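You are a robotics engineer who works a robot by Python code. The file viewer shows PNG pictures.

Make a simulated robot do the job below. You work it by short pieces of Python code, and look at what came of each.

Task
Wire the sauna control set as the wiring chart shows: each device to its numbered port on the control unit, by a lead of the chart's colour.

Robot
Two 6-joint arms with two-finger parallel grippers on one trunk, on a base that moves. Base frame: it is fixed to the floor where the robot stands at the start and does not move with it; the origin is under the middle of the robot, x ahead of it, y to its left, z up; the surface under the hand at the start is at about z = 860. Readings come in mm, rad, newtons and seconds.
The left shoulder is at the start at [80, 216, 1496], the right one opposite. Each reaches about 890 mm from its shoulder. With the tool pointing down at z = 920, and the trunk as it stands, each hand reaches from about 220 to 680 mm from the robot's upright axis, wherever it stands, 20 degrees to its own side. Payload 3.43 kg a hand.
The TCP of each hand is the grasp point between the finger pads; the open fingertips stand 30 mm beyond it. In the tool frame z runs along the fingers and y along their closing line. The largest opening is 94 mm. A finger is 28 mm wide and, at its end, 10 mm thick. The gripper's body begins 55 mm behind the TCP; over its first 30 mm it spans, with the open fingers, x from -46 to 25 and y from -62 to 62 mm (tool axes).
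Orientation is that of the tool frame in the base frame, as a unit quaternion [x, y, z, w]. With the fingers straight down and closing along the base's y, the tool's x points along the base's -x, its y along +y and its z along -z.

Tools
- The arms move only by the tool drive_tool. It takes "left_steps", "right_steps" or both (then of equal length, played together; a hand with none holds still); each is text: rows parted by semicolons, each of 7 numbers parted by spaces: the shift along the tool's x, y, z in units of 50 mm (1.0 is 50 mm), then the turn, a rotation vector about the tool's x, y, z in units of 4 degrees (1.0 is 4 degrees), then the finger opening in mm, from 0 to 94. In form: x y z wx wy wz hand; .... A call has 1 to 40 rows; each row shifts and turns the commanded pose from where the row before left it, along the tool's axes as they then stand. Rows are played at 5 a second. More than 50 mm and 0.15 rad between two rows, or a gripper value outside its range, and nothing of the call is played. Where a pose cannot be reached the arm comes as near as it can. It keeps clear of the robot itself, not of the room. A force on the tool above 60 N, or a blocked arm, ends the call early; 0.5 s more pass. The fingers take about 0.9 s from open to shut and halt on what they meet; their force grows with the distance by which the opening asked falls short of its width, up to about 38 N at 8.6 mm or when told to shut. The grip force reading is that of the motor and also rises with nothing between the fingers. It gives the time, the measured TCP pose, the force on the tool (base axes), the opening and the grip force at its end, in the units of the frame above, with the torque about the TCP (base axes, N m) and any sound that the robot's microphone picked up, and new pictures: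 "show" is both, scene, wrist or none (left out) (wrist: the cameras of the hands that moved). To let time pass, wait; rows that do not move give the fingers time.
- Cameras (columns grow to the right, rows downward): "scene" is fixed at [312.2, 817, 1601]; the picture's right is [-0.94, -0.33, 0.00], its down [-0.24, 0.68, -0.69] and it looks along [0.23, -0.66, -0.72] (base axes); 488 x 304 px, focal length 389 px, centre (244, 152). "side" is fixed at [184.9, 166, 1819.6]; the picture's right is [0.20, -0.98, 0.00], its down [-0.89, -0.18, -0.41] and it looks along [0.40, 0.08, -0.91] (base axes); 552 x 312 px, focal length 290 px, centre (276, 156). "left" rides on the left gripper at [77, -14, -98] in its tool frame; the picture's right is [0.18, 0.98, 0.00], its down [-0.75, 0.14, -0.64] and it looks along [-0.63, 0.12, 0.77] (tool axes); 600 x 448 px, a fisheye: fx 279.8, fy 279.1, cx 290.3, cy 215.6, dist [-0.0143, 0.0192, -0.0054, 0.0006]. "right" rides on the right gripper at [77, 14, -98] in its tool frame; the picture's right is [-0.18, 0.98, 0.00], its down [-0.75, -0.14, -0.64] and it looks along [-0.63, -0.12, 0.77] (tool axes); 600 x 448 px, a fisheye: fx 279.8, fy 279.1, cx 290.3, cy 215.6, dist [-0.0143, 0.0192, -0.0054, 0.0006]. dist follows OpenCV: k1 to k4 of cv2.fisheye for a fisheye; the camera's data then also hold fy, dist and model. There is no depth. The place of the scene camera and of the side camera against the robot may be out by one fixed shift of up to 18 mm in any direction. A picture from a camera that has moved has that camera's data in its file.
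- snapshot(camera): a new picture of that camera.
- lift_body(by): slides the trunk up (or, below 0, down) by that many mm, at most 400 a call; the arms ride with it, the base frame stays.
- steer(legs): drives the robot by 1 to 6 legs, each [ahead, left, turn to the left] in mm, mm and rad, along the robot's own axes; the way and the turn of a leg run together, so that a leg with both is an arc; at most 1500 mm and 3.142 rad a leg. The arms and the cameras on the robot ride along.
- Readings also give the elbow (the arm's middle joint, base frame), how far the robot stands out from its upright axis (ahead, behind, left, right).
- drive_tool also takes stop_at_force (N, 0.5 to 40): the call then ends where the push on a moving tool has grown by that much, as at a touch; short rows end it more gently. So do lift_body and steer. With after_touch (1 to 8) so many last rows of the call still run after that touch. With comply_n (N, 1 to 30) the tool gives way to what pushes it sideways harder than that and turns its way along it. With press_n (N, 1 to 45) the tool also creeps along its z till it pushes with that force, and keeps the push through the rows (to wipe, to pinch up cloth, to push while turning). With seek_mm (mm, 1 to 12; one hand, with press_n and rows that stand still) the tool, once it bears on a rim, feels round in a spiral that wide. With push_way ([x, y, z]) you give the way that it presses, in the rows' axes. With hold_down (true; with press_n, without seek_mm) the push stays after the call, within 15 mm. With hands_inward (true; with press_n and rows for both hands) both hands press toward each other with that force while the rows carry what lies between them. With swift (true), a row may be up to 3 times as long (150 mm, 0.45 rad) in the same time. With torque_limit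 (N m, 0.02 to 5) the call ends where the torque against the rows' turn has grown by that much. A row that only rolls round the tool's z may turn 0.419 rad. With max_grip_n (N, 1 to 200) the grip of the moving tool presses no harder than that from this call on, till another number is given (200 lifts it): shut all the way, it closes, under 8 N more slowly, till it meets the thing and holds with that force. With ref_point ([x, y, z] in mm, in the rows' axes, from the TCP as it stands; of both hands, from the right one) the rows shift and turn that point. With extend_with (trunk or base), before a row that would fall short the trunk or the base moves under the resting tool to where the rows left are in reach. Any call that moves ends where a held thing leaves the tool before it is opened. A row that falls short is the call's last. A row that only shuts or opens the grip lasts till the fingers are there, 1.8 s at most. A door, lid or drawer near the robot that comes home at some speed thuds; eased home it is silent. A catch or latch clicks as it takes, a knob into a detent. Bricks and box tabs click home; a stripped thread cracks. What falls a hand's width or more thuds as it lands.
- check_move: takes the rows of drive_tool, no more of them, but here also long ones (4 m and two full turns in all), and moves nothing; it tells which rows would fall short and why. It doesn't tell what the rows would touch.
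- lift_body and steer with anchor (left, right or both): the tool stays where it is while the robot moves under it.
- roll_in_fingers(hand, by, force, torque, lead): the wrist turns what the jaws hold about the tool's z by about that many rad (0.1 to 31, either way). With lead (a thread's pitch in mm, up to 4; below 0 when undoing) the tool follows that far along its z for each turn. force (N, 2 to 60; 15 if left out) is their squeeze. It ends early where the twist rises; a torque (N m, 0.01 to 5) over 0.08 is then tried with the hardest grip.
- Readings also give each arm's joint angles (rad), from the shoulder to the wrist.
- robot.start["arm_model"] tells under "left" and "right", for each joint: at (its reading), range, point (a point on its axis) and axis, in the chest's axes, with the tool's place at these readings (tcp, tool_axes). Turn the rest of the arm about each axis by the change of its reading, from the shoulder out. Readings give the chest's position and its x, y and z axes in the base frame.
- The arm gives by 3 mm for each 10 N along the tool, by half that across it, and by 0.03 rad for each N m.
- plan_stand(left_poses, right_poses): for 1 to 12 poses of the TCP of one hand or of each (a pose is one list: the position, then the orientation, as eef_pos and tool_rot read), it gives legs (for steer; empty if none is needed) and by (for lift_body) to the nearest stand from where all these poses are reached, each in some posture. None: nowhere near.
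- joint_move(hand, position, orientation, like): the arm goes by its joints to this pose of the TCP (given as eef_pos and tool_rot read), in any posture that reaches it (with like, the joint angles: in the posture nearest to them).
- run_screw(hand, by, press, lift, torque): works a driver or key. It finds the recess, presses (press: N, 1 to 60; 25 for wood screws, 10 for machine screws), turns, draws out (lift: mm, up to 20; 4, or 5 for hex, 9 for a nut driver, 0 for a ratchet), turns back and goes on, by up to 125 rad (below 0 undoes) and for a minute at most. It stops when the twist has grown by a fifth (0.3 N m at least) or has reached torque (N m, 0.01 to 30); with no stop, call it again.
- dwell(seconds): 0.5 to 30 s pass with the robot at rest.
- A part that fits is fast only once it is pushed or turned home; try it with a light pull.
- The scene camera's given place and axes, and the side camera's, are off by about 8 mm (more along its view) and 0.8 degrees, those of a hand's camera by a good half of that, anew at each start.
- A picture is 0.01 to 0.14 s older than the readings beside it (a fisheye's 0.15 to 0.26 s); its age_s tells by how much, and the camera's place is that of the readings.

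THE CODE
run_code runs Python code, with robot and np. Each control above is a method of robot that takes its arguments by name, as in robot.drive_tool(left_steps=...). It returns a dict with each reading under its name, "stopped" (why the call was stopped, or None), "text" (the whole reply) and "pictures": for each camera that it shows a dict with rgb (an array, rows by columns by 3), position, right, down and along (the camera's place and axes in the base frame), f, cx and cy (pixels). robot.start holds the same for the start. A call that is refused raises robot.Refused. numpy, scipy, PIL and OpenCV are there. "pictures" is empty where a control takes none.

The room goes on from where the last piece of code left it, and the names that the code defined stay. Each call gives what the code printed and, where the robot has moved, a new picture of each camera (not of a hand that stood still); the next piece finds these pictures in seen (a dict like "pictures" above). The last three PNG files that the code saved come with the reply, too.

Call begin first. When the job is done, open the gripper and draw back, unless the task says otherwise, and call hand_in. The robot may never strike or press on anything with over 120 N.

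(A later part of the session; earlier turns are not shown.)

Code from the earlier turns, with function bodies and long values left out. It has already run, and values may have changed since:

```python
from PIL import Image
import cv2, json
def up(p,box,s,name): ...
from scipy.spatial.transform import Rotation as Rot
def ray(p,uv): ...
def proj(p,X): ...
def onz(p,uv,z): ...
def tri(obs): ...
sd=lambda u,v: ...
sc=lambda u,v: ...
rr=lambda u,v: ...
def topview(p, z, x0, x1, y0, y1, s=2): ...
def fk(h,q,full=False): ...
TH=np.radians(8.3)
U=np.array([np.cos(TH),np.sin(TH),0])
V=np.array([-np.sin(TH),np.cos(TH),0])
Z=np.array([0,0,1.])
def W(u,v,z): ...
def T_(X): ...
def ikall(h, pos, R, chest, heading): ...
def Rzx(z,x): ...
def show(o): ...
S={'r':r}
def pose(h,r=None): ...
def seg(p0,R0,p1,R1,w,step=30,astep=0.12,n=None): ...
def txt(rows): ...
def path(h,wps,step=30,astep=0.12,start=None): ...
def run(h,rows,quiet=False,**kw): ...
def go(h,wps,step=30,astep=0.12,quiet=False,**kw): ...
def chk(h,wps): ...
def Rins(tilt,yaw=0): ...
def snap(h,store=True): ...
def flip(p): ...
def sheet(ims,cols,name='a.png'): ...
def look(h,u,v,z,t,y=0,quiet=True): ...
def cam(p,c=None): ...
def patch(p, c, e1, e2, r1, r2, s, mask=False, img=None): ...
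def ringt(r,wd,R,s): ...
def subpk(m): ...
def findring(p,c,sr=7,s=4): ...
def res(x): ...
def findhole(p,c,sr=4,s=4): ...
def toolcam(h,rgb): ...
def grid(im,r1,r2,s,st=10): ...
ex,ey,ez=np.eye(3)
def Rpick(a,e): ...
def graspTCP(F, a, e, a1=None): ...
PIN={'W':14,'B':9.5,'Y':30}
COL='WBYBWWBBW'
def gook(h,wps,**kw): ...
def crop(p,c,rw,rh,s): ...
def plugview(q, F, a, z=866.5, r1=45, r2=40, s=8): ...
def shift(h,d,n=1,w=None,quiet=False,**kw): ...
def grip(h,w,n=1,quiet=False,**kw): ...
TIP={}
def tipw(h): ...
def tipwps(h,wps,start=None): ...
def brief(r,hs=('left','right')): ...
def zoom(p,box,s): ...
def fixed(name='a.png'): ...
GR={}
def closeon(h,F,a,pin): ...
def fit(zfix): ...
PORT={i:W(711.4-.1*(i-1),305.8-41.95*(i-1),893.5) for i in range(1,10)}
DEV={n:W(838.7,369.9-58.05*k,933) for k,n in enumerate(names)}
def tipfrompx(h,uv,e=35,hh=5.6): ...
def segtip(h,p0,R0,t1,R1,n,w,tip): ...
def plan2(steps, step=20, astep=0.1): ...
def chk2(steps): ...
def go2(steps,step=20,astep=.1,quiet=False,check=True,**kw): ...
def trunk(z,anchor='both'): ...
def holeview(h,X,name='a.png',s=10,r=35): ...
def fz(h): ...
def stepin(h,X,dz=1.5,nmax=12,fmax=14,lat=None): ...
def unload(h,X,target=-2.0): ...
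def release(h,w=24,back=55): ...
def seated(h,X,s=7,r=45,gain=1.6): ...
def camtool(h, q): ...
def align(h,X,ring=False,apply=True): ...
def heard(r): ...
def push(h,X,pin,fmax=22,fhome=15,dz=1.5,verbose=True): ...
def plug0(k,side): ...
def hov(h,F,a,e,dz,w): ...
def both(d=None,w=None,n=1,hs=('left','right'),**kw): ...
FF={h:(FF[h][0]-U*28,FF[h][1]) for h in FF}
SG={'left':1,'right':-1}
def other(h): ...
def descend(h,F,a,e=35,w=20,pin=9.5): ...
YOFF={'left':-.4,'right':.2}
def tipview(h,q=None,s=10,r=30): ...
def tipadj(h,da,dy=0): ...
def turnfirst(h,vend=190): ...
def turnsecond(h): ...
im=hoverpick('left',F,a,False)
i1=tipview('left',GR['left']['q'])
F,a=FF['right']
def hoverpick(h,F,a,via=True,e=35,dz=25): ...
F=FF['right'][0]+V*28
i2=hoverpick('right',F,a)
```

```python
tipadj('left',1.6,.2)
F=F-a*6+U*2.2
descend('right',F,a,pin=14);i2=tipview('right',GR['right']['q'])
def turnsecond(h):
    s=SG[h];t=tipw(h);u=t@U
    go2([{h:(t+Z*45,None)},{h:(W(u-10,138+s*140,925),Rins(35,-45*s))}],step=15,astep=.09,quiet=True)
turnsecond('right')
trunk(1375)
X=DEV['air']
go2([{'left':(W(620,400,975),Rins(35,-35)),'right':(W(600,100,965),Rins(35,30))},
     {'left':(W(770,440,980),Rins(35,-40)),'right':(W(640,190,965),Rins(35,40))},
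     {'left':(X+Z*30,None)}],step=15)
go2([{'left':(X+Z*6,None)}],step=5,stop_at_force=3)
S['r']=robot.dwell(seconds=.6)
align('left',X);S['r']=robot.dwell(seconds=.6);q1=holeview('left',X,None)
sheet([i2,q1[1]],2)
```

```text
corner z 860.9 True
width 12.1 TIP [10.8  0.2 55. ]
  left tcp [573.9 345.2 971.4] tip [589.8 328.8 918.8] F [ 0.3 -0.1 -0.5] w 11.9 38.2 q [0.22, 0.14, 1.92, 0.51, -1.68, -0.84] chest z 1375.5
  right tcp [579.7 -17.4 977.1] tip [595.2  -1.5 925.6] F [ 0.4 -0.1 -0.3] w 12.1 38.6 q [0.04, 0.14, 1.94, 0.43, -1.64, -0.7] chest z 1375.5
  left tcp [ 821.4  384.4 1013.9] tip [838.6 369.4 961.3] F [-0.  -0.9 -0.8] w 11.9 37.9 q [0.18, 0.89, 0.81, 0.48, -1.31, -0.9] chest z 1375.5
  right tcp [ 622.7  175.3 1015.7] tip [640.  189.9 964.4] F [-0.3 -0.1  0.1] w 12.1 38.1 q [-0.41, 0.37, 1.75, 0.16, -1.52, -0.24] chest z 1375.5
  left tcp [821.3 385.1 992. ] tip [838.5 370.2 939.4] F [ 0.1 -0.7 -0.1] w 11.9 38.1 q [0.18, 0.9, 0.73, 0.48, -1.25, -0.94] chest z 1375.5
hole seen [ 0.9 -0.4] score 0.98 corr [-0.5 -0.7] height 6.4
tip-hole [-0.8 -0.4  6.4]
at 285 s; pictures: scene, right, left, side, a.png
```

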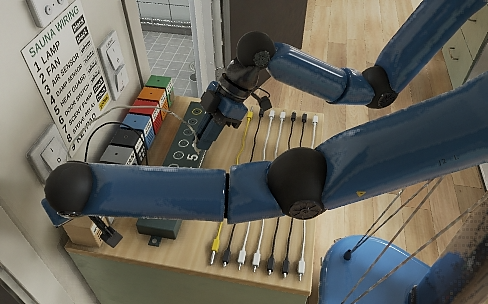

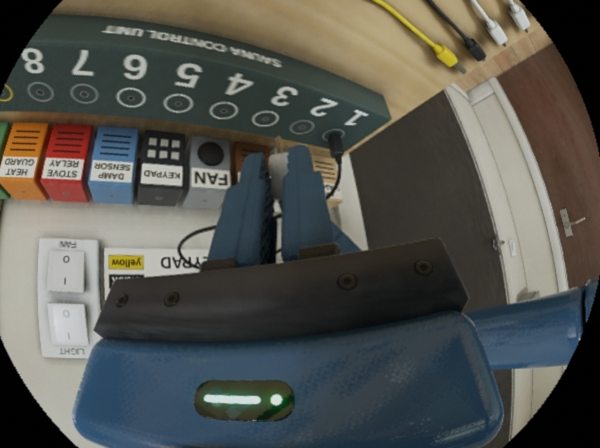

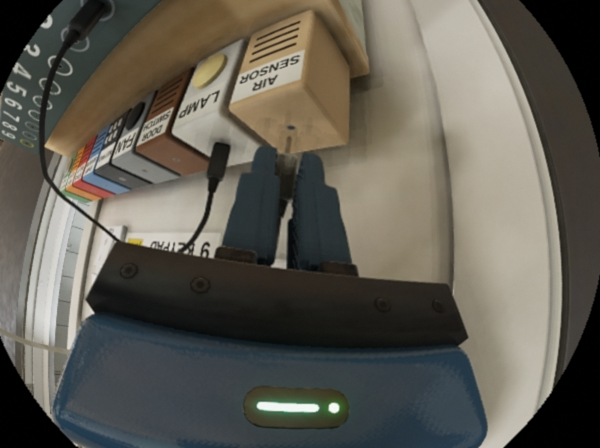

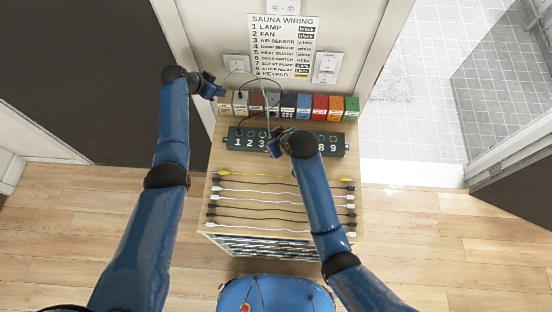

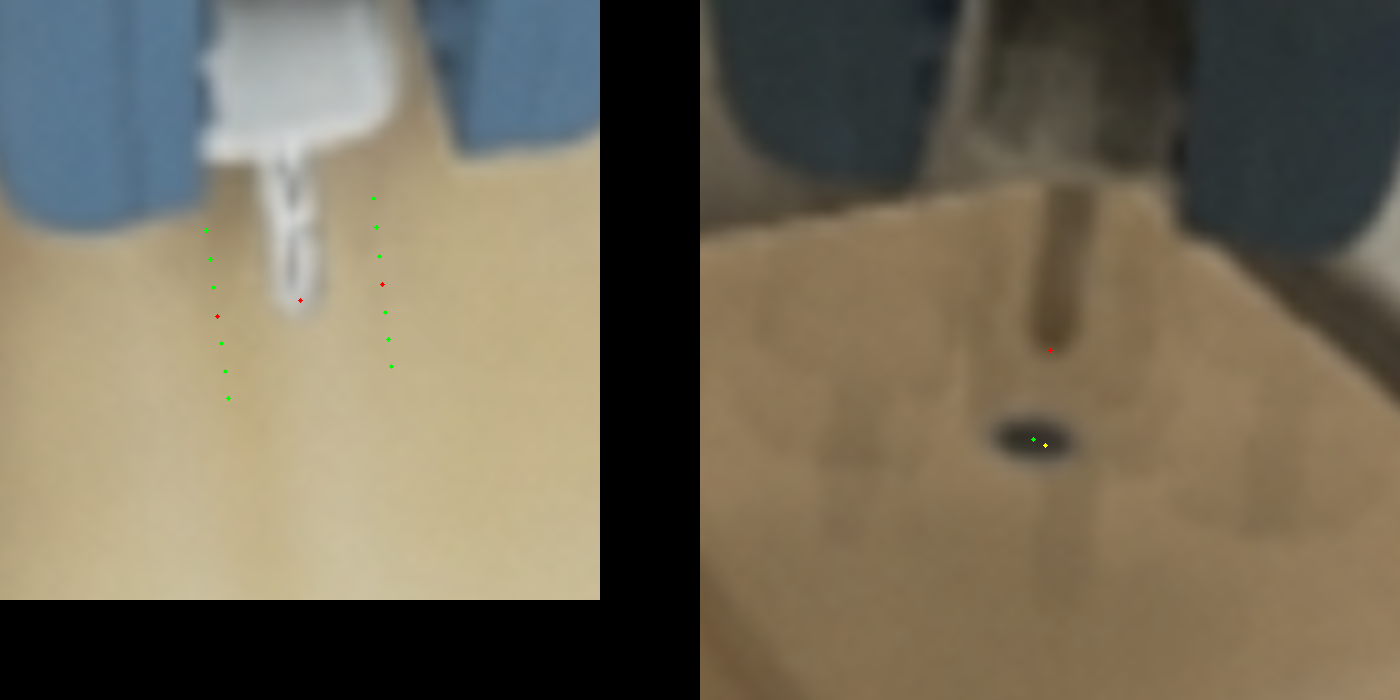

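```python
tipadj('right',1.3)
def holeview(h,X,name='a.png',s=9,r=32):
    q=snap(h,False);c=cam(q);tp=proj(cam(toolcam(h,None)),TIP[h]);hp=proj(c,X)
    im=crop(q,tp,r,r,s);im=np.clip(255*(im/255.)**.75,0,255).astype(np.uint8)
    def mk(uv,col):
        x,y=(tp[0]+r-uv[0])*s,(tp[1]+r-uv[1])*s;cv2.circle(im,(int(round(x)),int(round(y))),2,col,-1)
    p,R=camtool(h,q);t=p+R@TIP[h];mk(tp,(255,0,0));mk(hp,(0,255,0));mk(proj(c,[t[0],t[1],X[2]]),(255,255,0))
    return im
align('left',X);S['r']=robot.dwell(seconds=.6);i1=holeview('left',X)
ok=push('left',X,14);print(ok)
sheet([i1,holeview('left',X)],2)
```

```text
hole seen [0.1 0. ] score 0.97 corr [ 0.7 -0.1] height 6.9
depth/F: 2.3/0(-0,-1) 2.3/1(-0,-0) 2.7/3(-2,-0) 3.2/3(-1,-0) 6.4/2(-1,0) 7.9/4(1,-0) 8.4/5(-1,-1) 7.7/8(-1,-0) 8.1/8(-1,1) 9.4/9(-2,-2) 9.9/11(-0,-0) ['heard: snap'] 13.2/8(1,-0) 13.8/9(0,1) 13.8/11(-1,-1) 13.8/14(-1,-1) 13.8/15(-1,-2) 13.8/19(-3,-1)
True
at 306 s; pictures: scene, left, side, a.png
```

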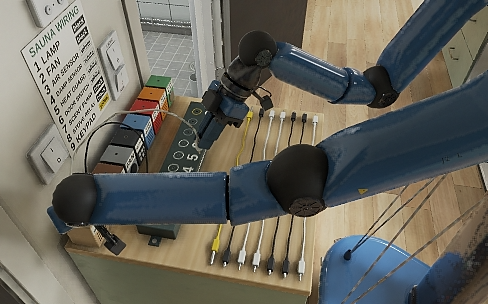

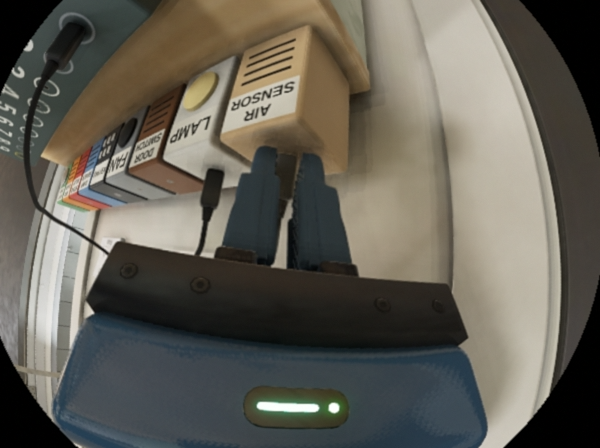

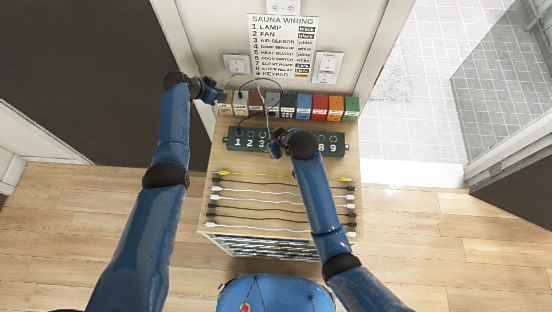

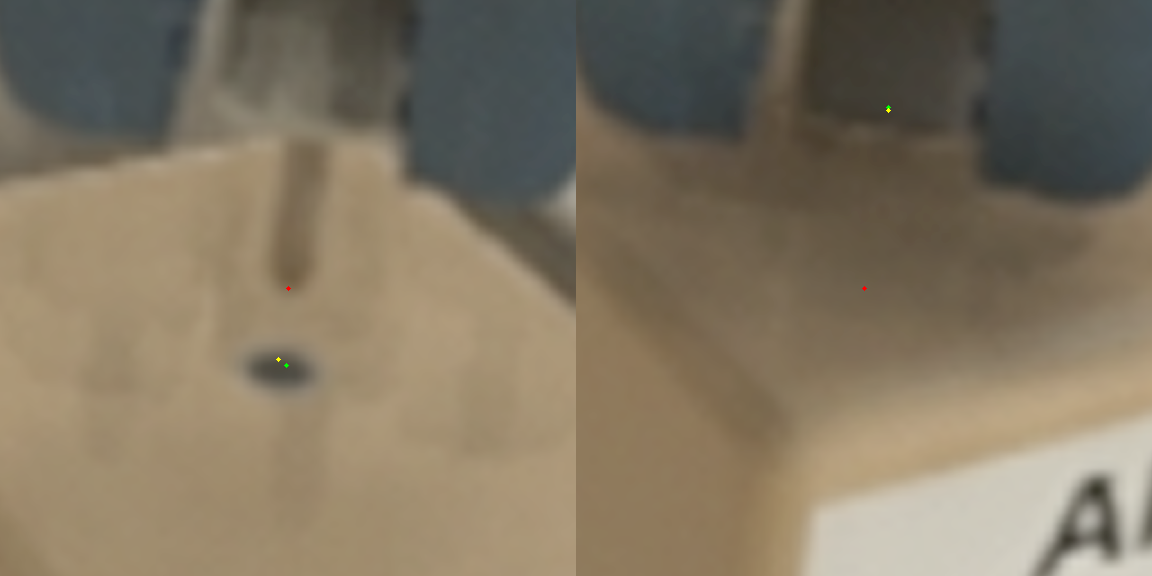

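```python
unload('left',X);release('left');j1=seated('left',X,s=6,r=48)
go2([{'left':(W(700,500,990),Rins(35,-30))}],quiet=True)
def insert(h,X,pin,ring,rel=True,back=55):
    go2([{h:(X+Z*6,None)}],step=5,stop_at_force=3,quiet=True)
    for i in range(2):
        S['r']=robot.dwell(seconds=.6);found=align(h,X,ring)
    S['r']=robot.dwell(seconds=.6);i1=holeview(h,X);Image.fromarray(i1).save('a.png')
    if not found: raise RuntimeError('hole not seen')
    ok=push(h,X,pin);i2=holeview(h,X);sheet([i1,i2],2)
    if not ok: raise RuntimeError('not seated')
    if rel:
        unload(h,X);release(h,back=back);i3=seated(h,X,s=6,r=48);sheet([i1,i2,i3],3)
X=PORT[3]
go2([{'right':(W(680,200,945),Rins(35,55))},{'right':(X+Z*25,None)}],step=10)
insert('right',X,14,True)
Image.fromarray(j1).save('b.png')
```

```text
unloaded F [ 2.9  1.8 -3.9] tip [ -1.1  -0.4 -13.7]
F before release [0.6 1.4 4.1]
  left tcp [ 794.9  405.8 1016.8] tip [812.5 391.2 964.2] F [ 0.4 -0.2  0.5] w 23.7 0.1 q [0.22, 0.8, 1.0, 0.48, -1.41, -0.9] chest z 1374.4
  right tcp [698.8 203.8 970.8] tip [711.7 222.7 918.3] F [-0.2  0.4 -1.1] w 12.1 37.9 q [-0.35, 0.59, 1.23, 0.35, -1.31, -0.61] chest z 1374.3
hole seen [0.4 1.6] score 0.80 corr [-0.5  1.5] height 6.2
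hole seen [-0.4 -0.3] score 0.76 corr [-0.6  0.3] height 5.0
  right tcp [697.9 204.2 944.2] tip [710.9 223.  891.7] F [ 1.8  0.  -1.1] w 12.1 37.9 q [-0.35, 0.58, 1.17, 0.35, -1.24, -0.64] chest z 1374.3
  >> ["stopped in row 10 (right hand): the force on the tool changed by as much as was asked; the commanded pose now lies on the row's line, as far along as the tool got"]
depth/F: 1.6/-1(3,0) 1.6/1(2,-0) 3.3/2(2,1) 4.2/4(1,-0) 5.6/2(0,-0) 6.7/5(-0,1) 7.8/6(-0,-1) 8.0/6(0,-0) 8.9/8(-1,0) 9.9/10(-0,-0) 10.2/11(-2,-0) ['heard: snap'] 12.6/9(-1,1) 13.0/9(1,0) 13.1/11(-1,-1) 13.1/14(0,-1) 13.3/16(-2,1)
unloaded F [-1.8 -1.  -4.8] tip [ -0.1   0.4 -13.9]
F before release [-0.7 -0.8  2.3]
  right tcp [679.8 178.6 977.6] tip [692.6 197.2 925. ] F [0.2 0.3 0.1] w 23.7 0.0 q [-0.32, 0.52, 1.39, 0.35, -1.4, -0.61] chest z 1374.2
at 356 s; pictures: scene, right, left, side, a.png, b.png
```

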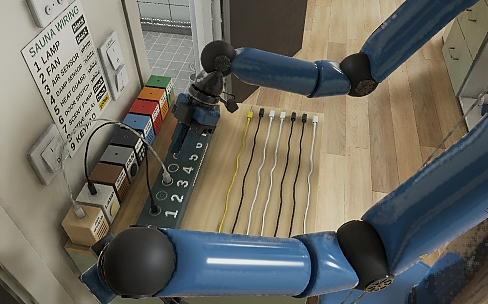

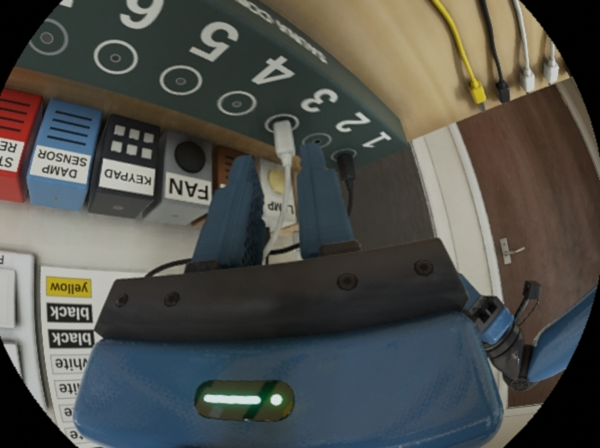

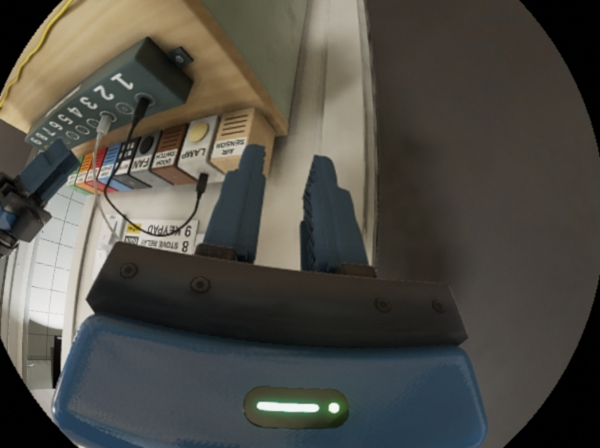

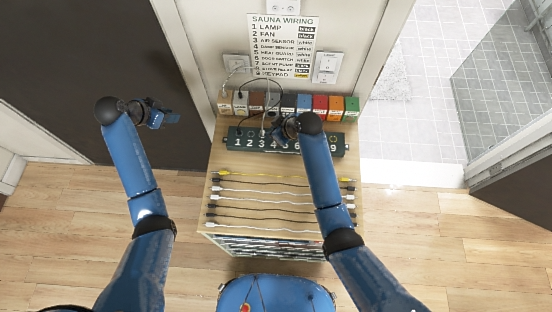

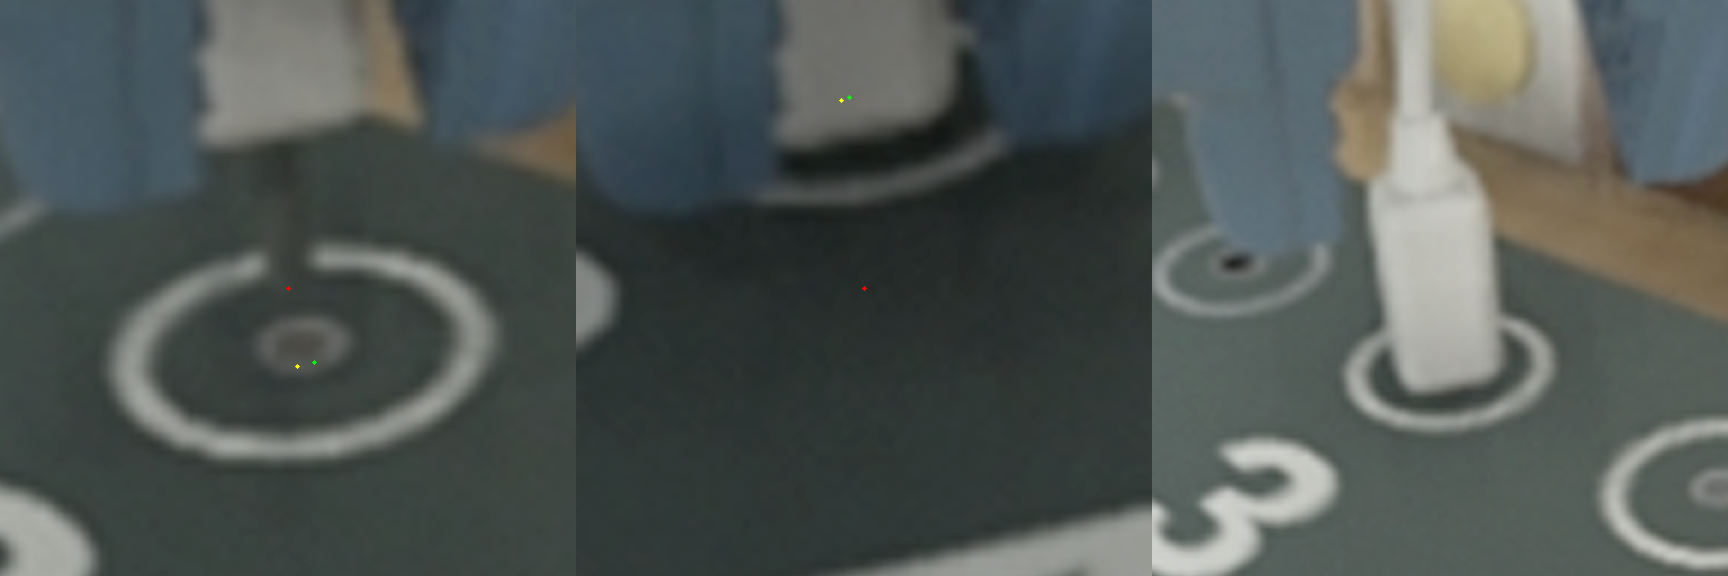

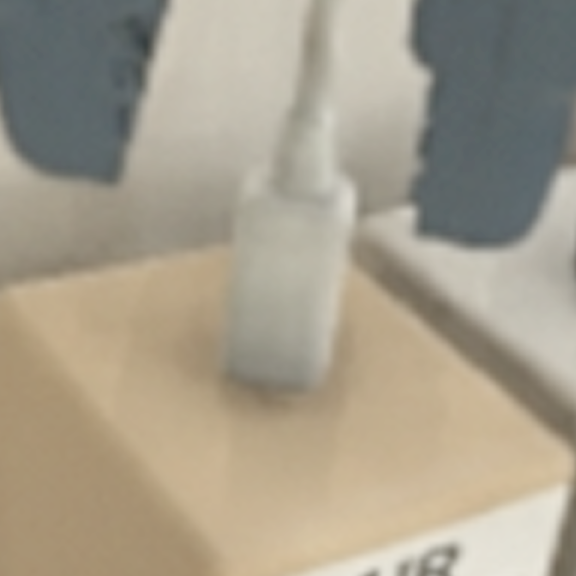

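```python
def unload(h,X,target=-2.0):
    for i in range(10):
        f=fz(h)
        if f[2]<target+1: break
        l=np.clip(f[:2]*0.13,-.6,.6)
        shift(h,U*l[0]+V*l[1]+Z*np.clip((f[2]-target)*.25,.4,3.5),quiet=True)
    print('pull F',f,'tip',T_(tipw(h)-X))
go2([{'right':(W(640,120,960),Rins(35,45),60)},{'right':(W(700,60,1000),Rins(55,50),70)}],quiet=True)
S['r']=robot.dwell(seconds=.6)
qa,qb=fixed();qr=snap('right',False);ql=snap('left',False)
sheet([zoom(qr,(100,20,520,300),2.2)[::-1,::-1],zoom(ql,(0,40,420,320),2.2)[::-1,::-1]],2,'b.png')
```

```text
at 359 s; pictures: scene, right, side, a.png, b.png
```

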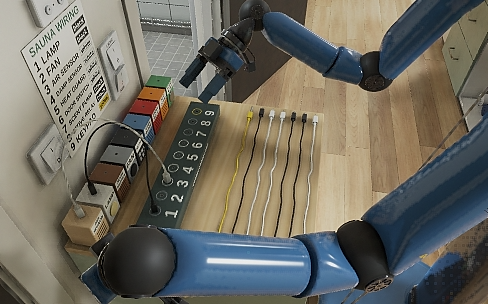

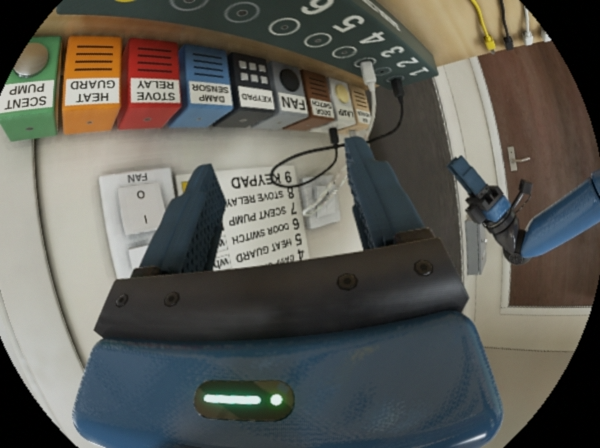

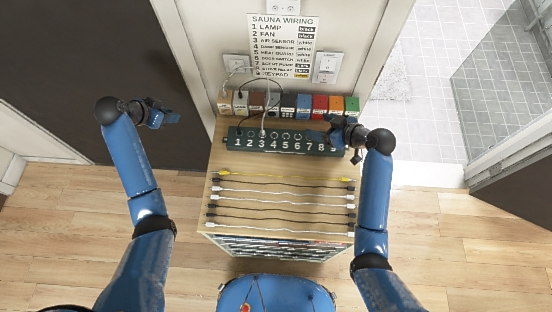

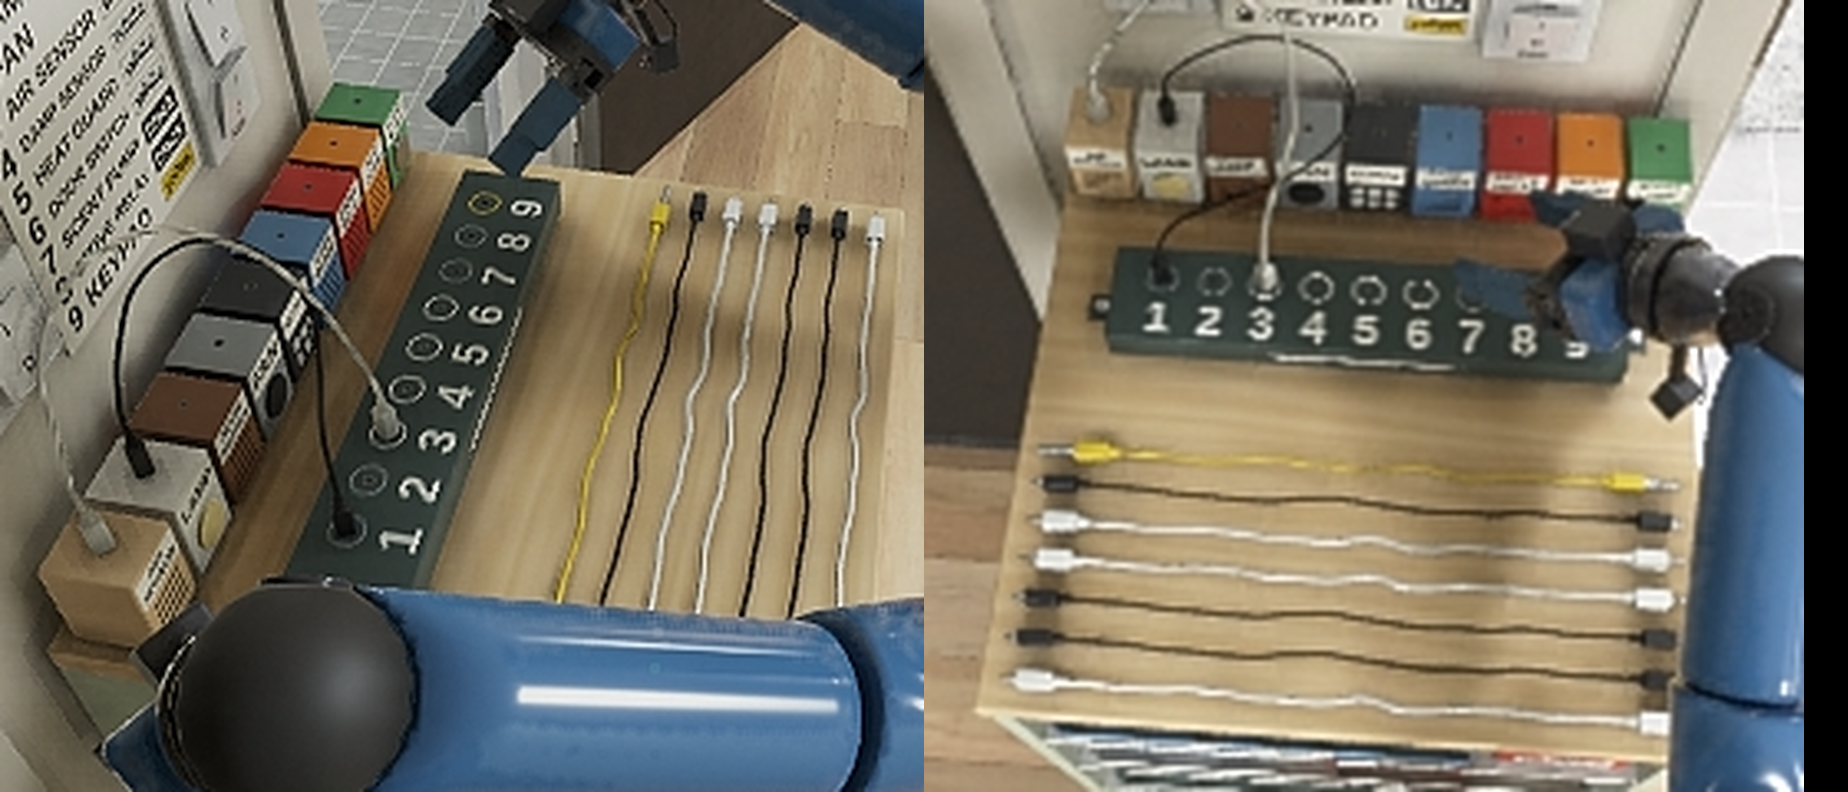

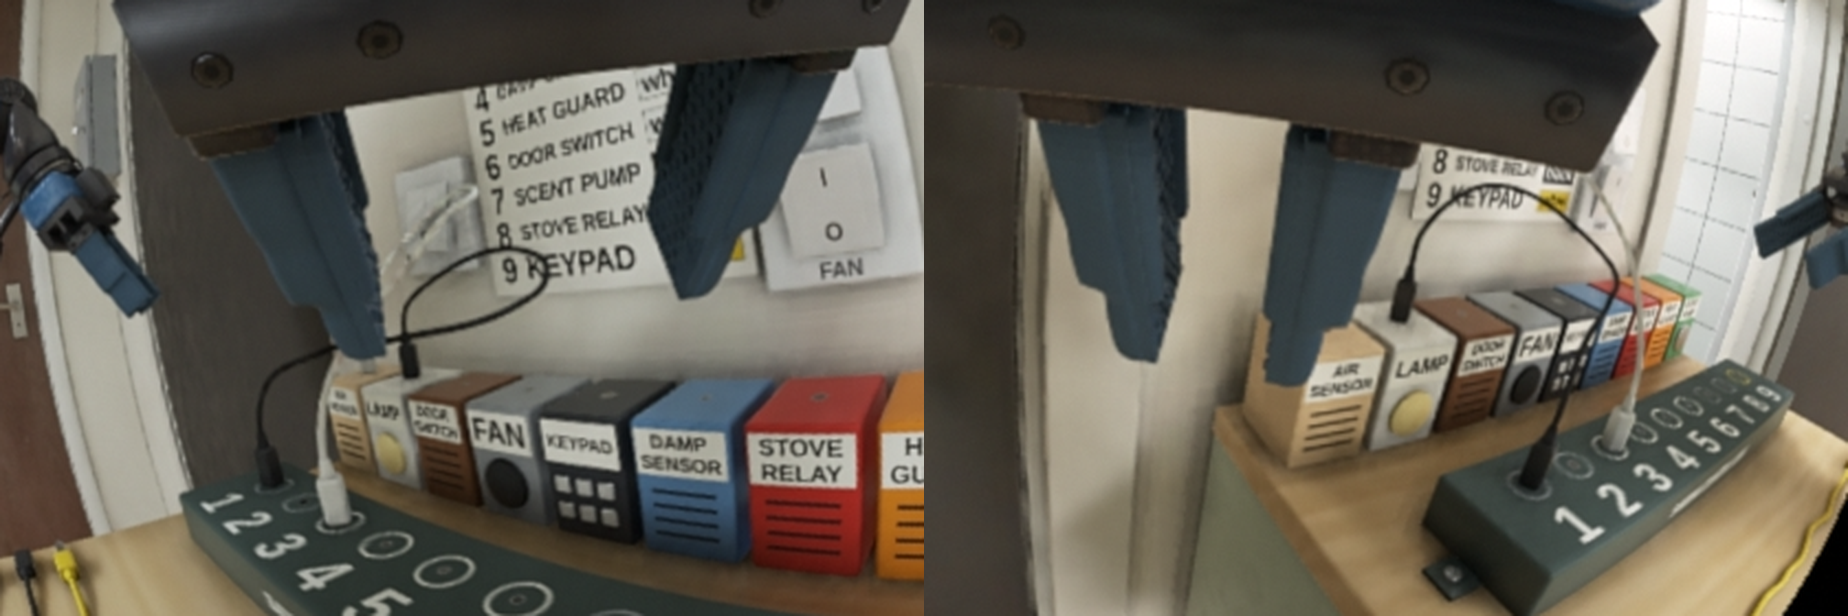

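```python
def besttrunk(k):
    ch=np.array(S['r']['chest position']);out=[]
    for zc in range(1380,1510,20):
        c=ch.copy();c[2]=zc;m=9
        for h in('left','right'):
            F,a=plug0(k,h)
            if h=='right': F=F+V*25
            p,R=graspTCP(F,a,35)
            for dz in(-3,50):
                o=ikall(h,p+Z*dz,R,c,TH);m=min(m,min(o[0][1],(o[0][0][3]-.2)/2) if o else -1)
        out.append((round(m,2),zc))
    return out
for k in(2,4,6,8): print(k,besttrunk(k))
```

```text
2 [(np.float64(0.01), 1380), (np.float64(0.05), 1400), (np.float64(0.1), 1420), (np.float64(0.14), 1440), (np.float64(0.03), 1460), (-1, 1480), (-1, 1500)]
4 [(np.float64(-0.06), 1380), (np.float64(-0.03), 1400), (np.float64(0.01), 1420), (np.float64(0.05), 1440), (np.float64(0.09), 1460), (np.float64(0.14), 1480), (np.float64(0.19), 1500)]
6 [(np.float64(-0.14), 1380), (np.float64(-0.11), 1400), (np.float64(-0.07), 1420), (np.float64(-0.03), 1440), (np.float64(0.01), 1460), (np.float64(0.05), 1480), (np.float64(0.1), 1500)]
8 [(np.float64(-0.24), 1380), (np.float64(-0.2), 1400), (np.float64(-0.16), 1420), (np.float64(-0.12), 1440), (np.float64(-0.08), 1460), (np.float64(-0.04), 1480), (np.float64(0.01), 1500)]
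at 359 s; pictures: none, as the robot has not moved
```

```python
def ready(k,zc):
    u=629.8-30.1*k
    go2([{h:(W(max(u,500)+20,138+SG[h]*270,945),Rins(35,-25*SG[h]),34) for h in SG}],quiet=True)
    trunk(zc)
def firstplug(k,h='left',pull=26):
    pin=PIN[COL[k]];F,a=plug0(k,h);F=F+a*1.0
    im=hoverpick(h,F,a,False);Image.fromarray(im).save('a.png')
    descend(h,F,a,pin=pin);i1=tipview(h,GR[h]['q'])
    turnfirst(h,190)
    o=other(h);F,a=plug0(k,o);F=F-a*pull
    i2=hoverpick(o,F,a);sheet([i1,i2],2);return F,a
go2([{'right':(W(620,0,960),Rins(35,30),34)}],quiet=True)
ready(4,1480)
F,a=firstplug(4,pull=30)
```

```text
left tcp [509.9 415.9 992.4]  F [-0.2 -0.4 -0.5] w 33.8 0.0 q [0.39, -0.12, 1.95, 0.44, -1.41, -0.81] chest z 1479.2
  right tcp [ 507.7 -139.8  991.3]  F [-0.2 -0.4 -0.1] w 33.9 0.0 q [0.36, -0.13, 1.96, 0.43, -1.39, -0.78] chest z 1479.2
  left tcp [508.4 342.  913.8]  F [ 0.4 -0.1 -0.4] w 33.8 0.1 q [-0.42, 0.26, 1.09, -0.87, -1.77, -1.14] chest z 1479.2
corner z 860.0 True
width 11.8 TIP [10.3 -0.4 54.2]
  left tcp [481.8 342.9 969.9] tip [497.8 326.3 919.8] F [ 0.1  0.6 -0.9] w 11.8 37.9 q [0.28, -0.17, 1.93, 0.54, -1.44, -1.05] chest z 1479.2
  right tcp [509.7 -36.4 912.3]  F [ 0.1 -0.2 -1.3] w 33.9 0.2 q [-0.5, 0.33, 0.98, -0.83, -1.8, -1.06] chest z 1479.2
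at 388 s; pictures: scene, right, left, side, a.png
```

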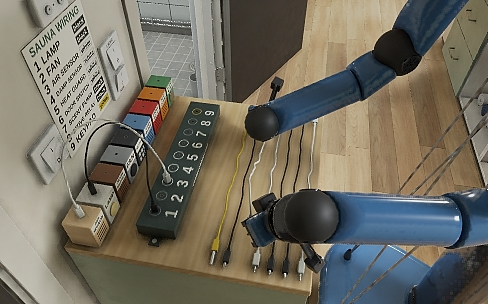

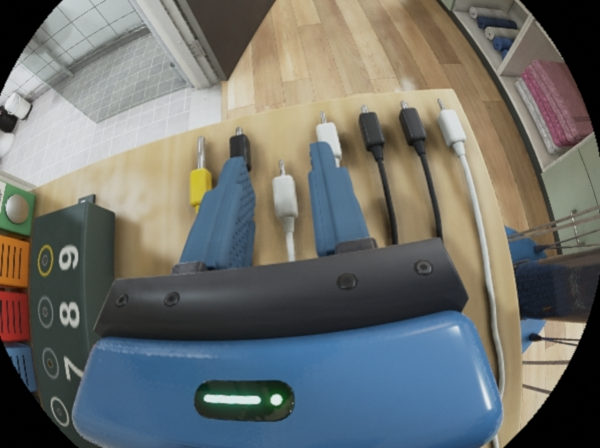

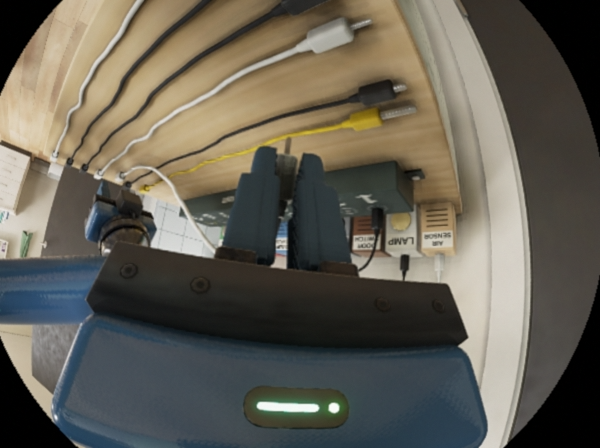

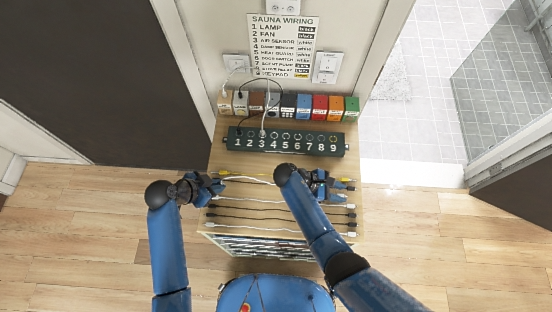

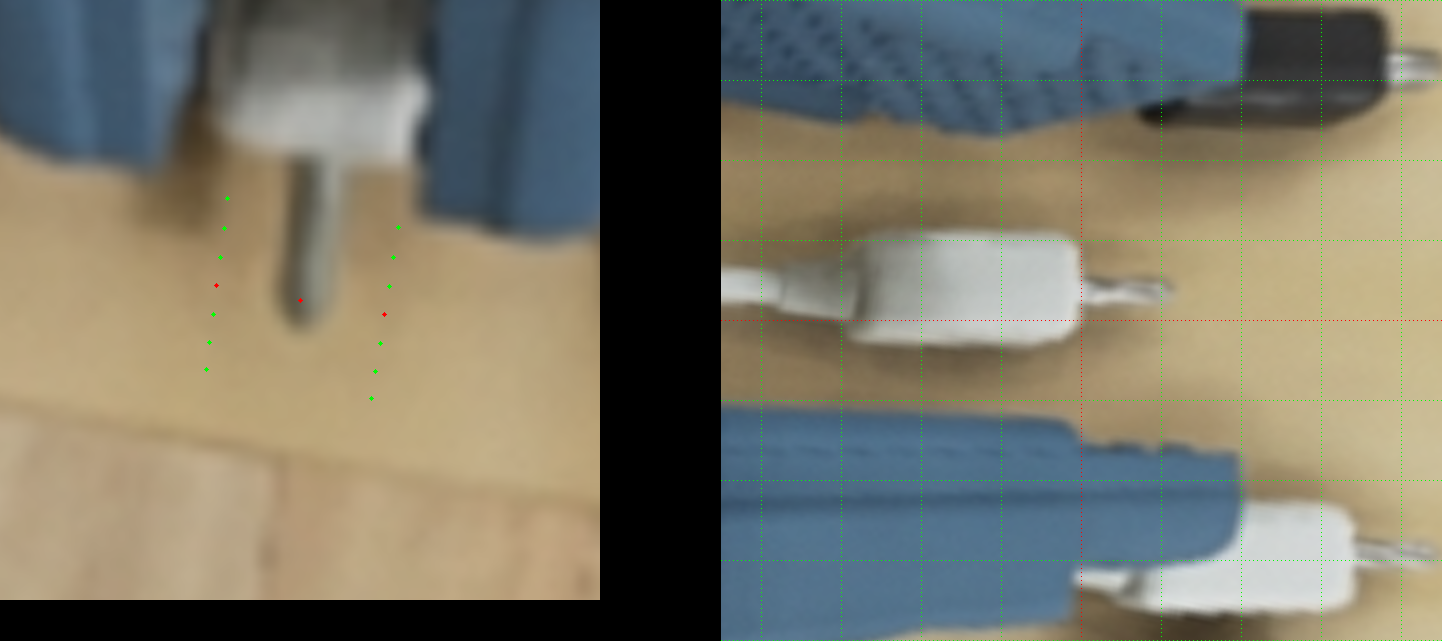

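```python
tipadj('left',2.0,-.2)
F=F-a*2.5+U*3.9
descend('right',F,a,pin=14);i2=tipview('right',GR['right']['q'])
turnsecond('right')
go2([{'left':(W(600,230,950),Rins(35,0)),'right':(W(600,-80,950),Rins(35,25))}],quiet=True)
trunk(1335)
X=DEV['door']
print(chk2([{'left':(W(680,120,965),Rins(35,30)),'right':(W(690,-170,965),Rins(35,30))},{'left':(W(810,110,960),Rins(35,30)),'right':(W(760,-160,965),Rins(35,30))},{'left':(X+Z*20,Rins(35,35)),'right':(W(760,-30,965),Rins(35,30))},{'left':(X-Z*20,Rins(35,35))}]))
Image.fromarray(i2).save('a.png')
```

```text
corner z 861.0 True
width 11.8 TIP [11.1  0.2 55.4]
  left tcp [ 578.   231.9 1004.8] tip [600.6 231.3 952.5] F [-0.2 -1.7  0.6] w 11.8 37.9 q [-0.32, 0.19, 2.12, -0.19, -1.72, 0.24] chest z 1335.2
  right tcp [ 581.   -89.6 1001.8] tip [601.2 -79.9 949.9] F [0.  0.  0.3] w 11.8 37.8 q [0.15, 0.19, 2.12, 0.33, -1.77, -0.43] chest z 1335.2
every row is in reach
at 405 s; pictures: scene, right, left, side, a.png
```

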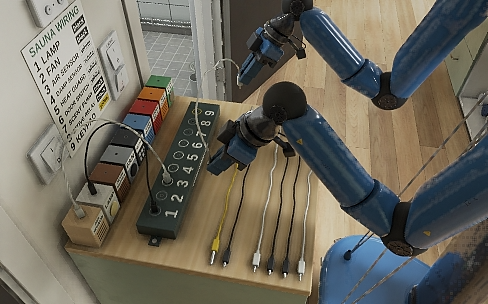

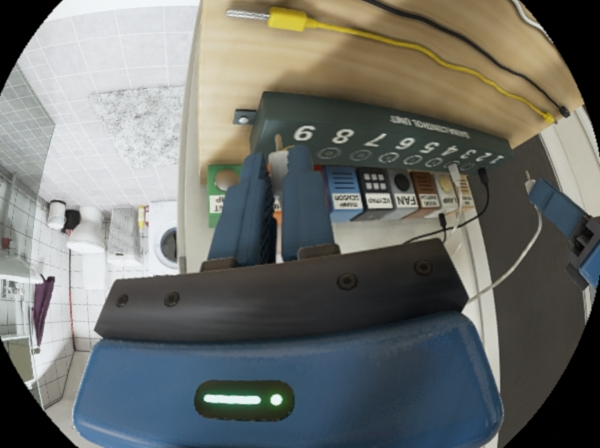

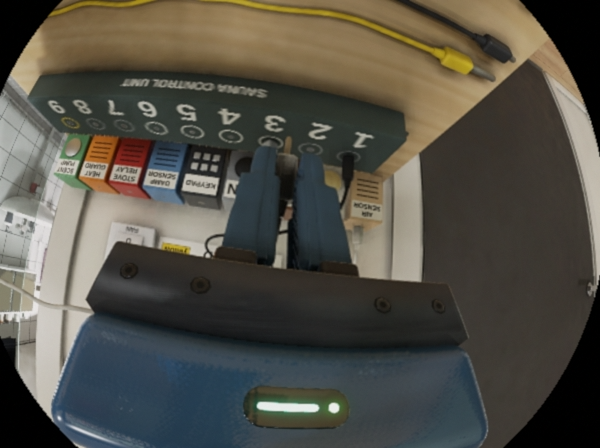

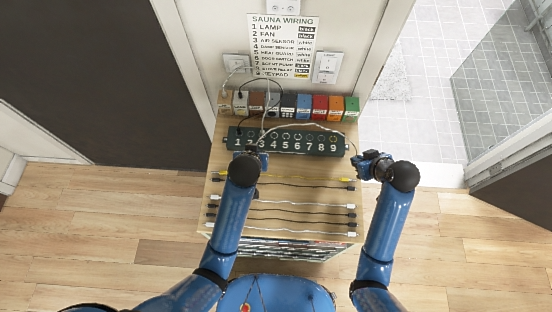

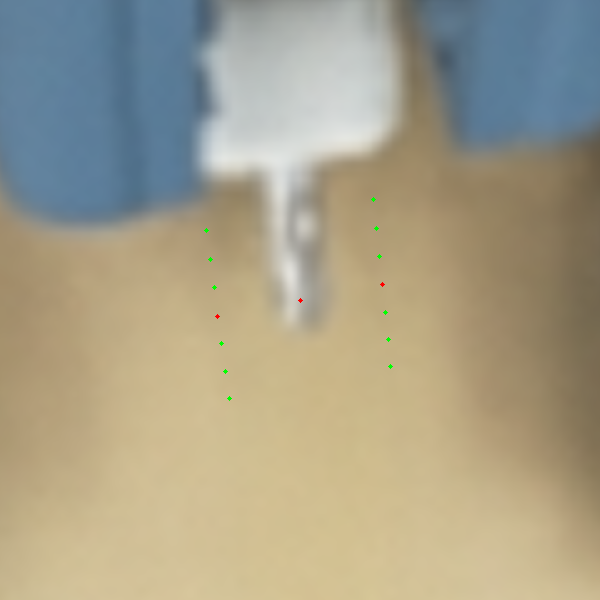

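```python
tipadj('right',2.1)
go2([{'left':(W(680,130,960),Rins(35,30)),'right':(W(690,-160,965),Rins(35,30))},{'left':(W(815,125,958),Rins(35,33)),'right':(W(760,-160,965),Rins(35,30))}],step=15,quiet=True)
q0=snap('left',False)
go2([{'left':(W(835,200,955),Rins(35,35)),'right':(W(760,-85,965),Rins(35,30))}],step=5,stop_at_force=3)
S['r']=robot.dwell(seconds=.6);q1=snap('left',False)
sheet([flip(q0),flip(q1)],2,'b.png');fixed();
```

```text
left tcp [ 816.3  187.1 1007.7] tip [835.2 199.9 955.5] F [0.4 0.6 0.4] w 11.8 38.1 q [-0.36, 1.01, 0.69, -0.51, -1.35, 1.0] chest z 1335.3
  right tcp [ 739.   -96.  1017.6] tip [758.7 -84.4 963.8] F [-0.1 -0.3 -1. ] w 11.8 37.9 q [0.13, 0.6, 1.51, 0.36, -1.59, -0.56] chest z 1335.3
at 414 s; pictures: scene, right, left, side, b.png, a.png
```

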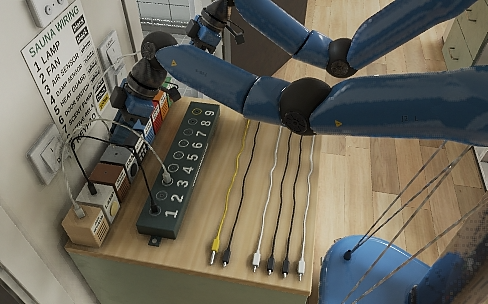

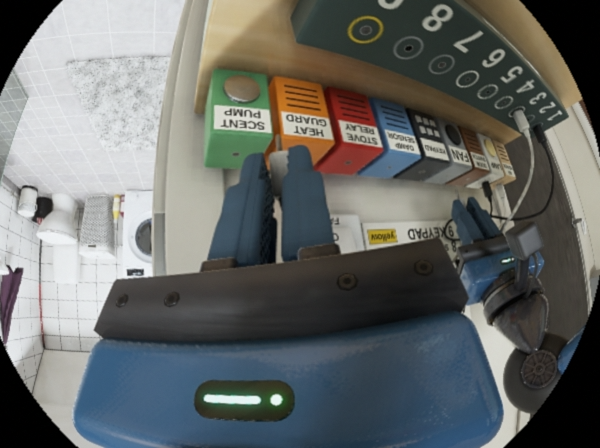

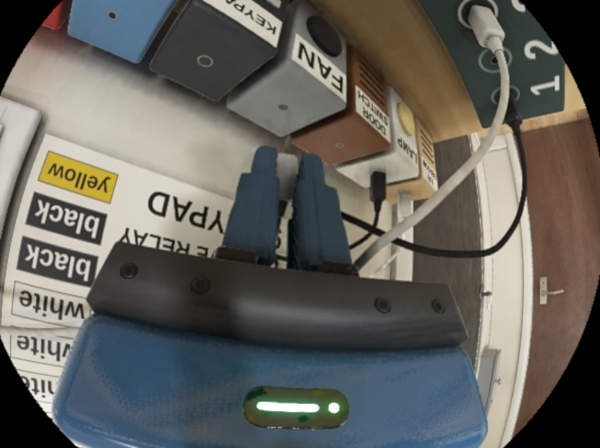

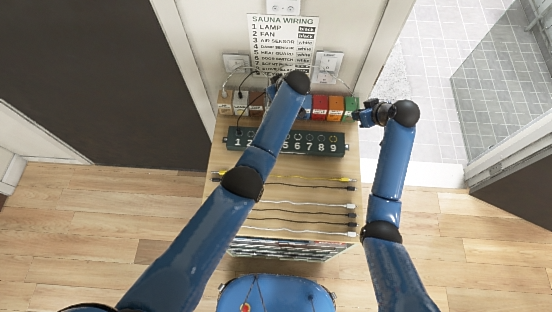

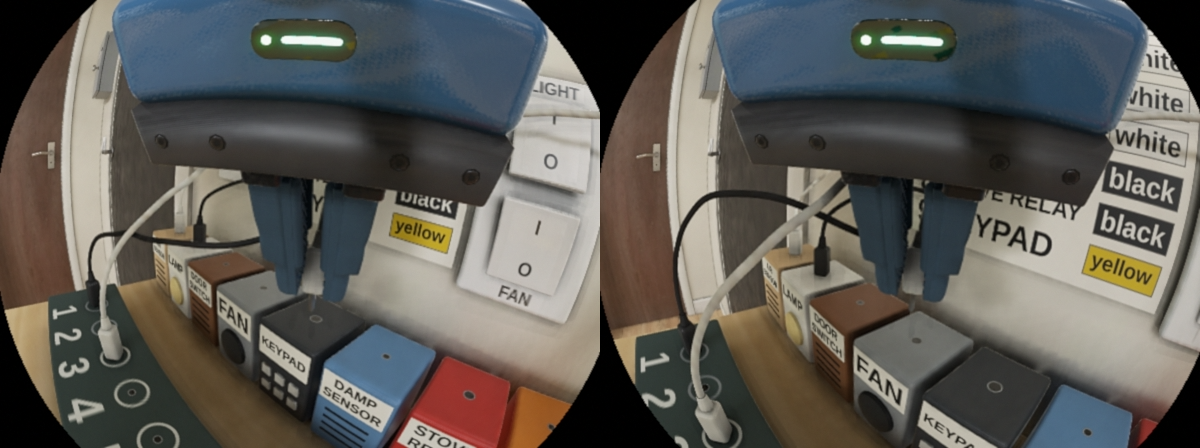

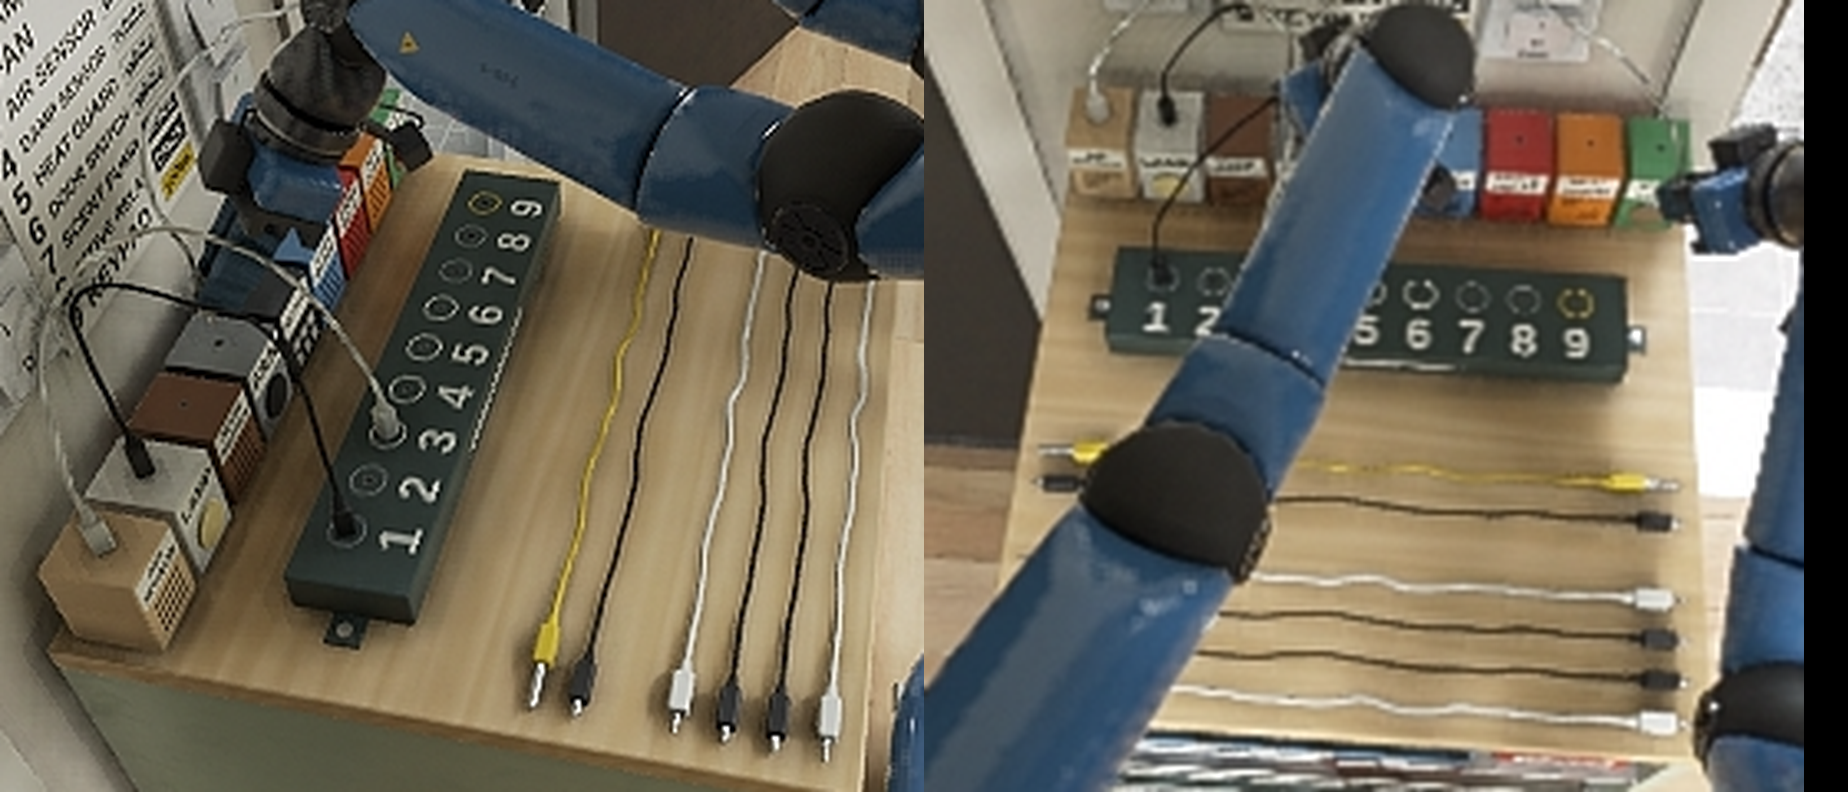

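```python
go2([{'left':(X+Z*20,Rins(35,35)),'right':(W(740,-35,965),Rins(35,30))}],step=5,stop_at_force=3)
go2([{'left':(X+Z*7,None)}],step=4,stop_at_force=3)
S['r']=robot.dwell(seconds=.6);q1=snap('left',False)
sheet([flip(q1),holeview('left',X)],2,'b.png');fixed();
```

```text
left tcp [ 821.8  242.3 1005.8] tip [840.6 255.  953.5] F [ 0.6 -0.2 -1.1] w 11.8 38.0 q [-0.28, 0.94, 0.82, -0.48, -1.37, 0.9] chest z 1335.3
  right tcp [ 720.2  -48.4 1017.2] tip [739.4 -36.8 963.2] F [ 0.3 -0.  -1.3] w 11.8 37.8 q [0.04, 0.55, 1.6, 0.32, -1.62, -0.47] chest z 1335.3
  left tcp [817.4 240.6 992.1] tip [836.2 253.4 939.8] F [ 0.3  1.  -0.9] w 11.8 38.1 q [-0.28, 0.93, 0.8, -0.48, -1.35, 0.92] chest z 1335.3
at 419 s; pictures: scene, right, left, side, b.png, a.png
```

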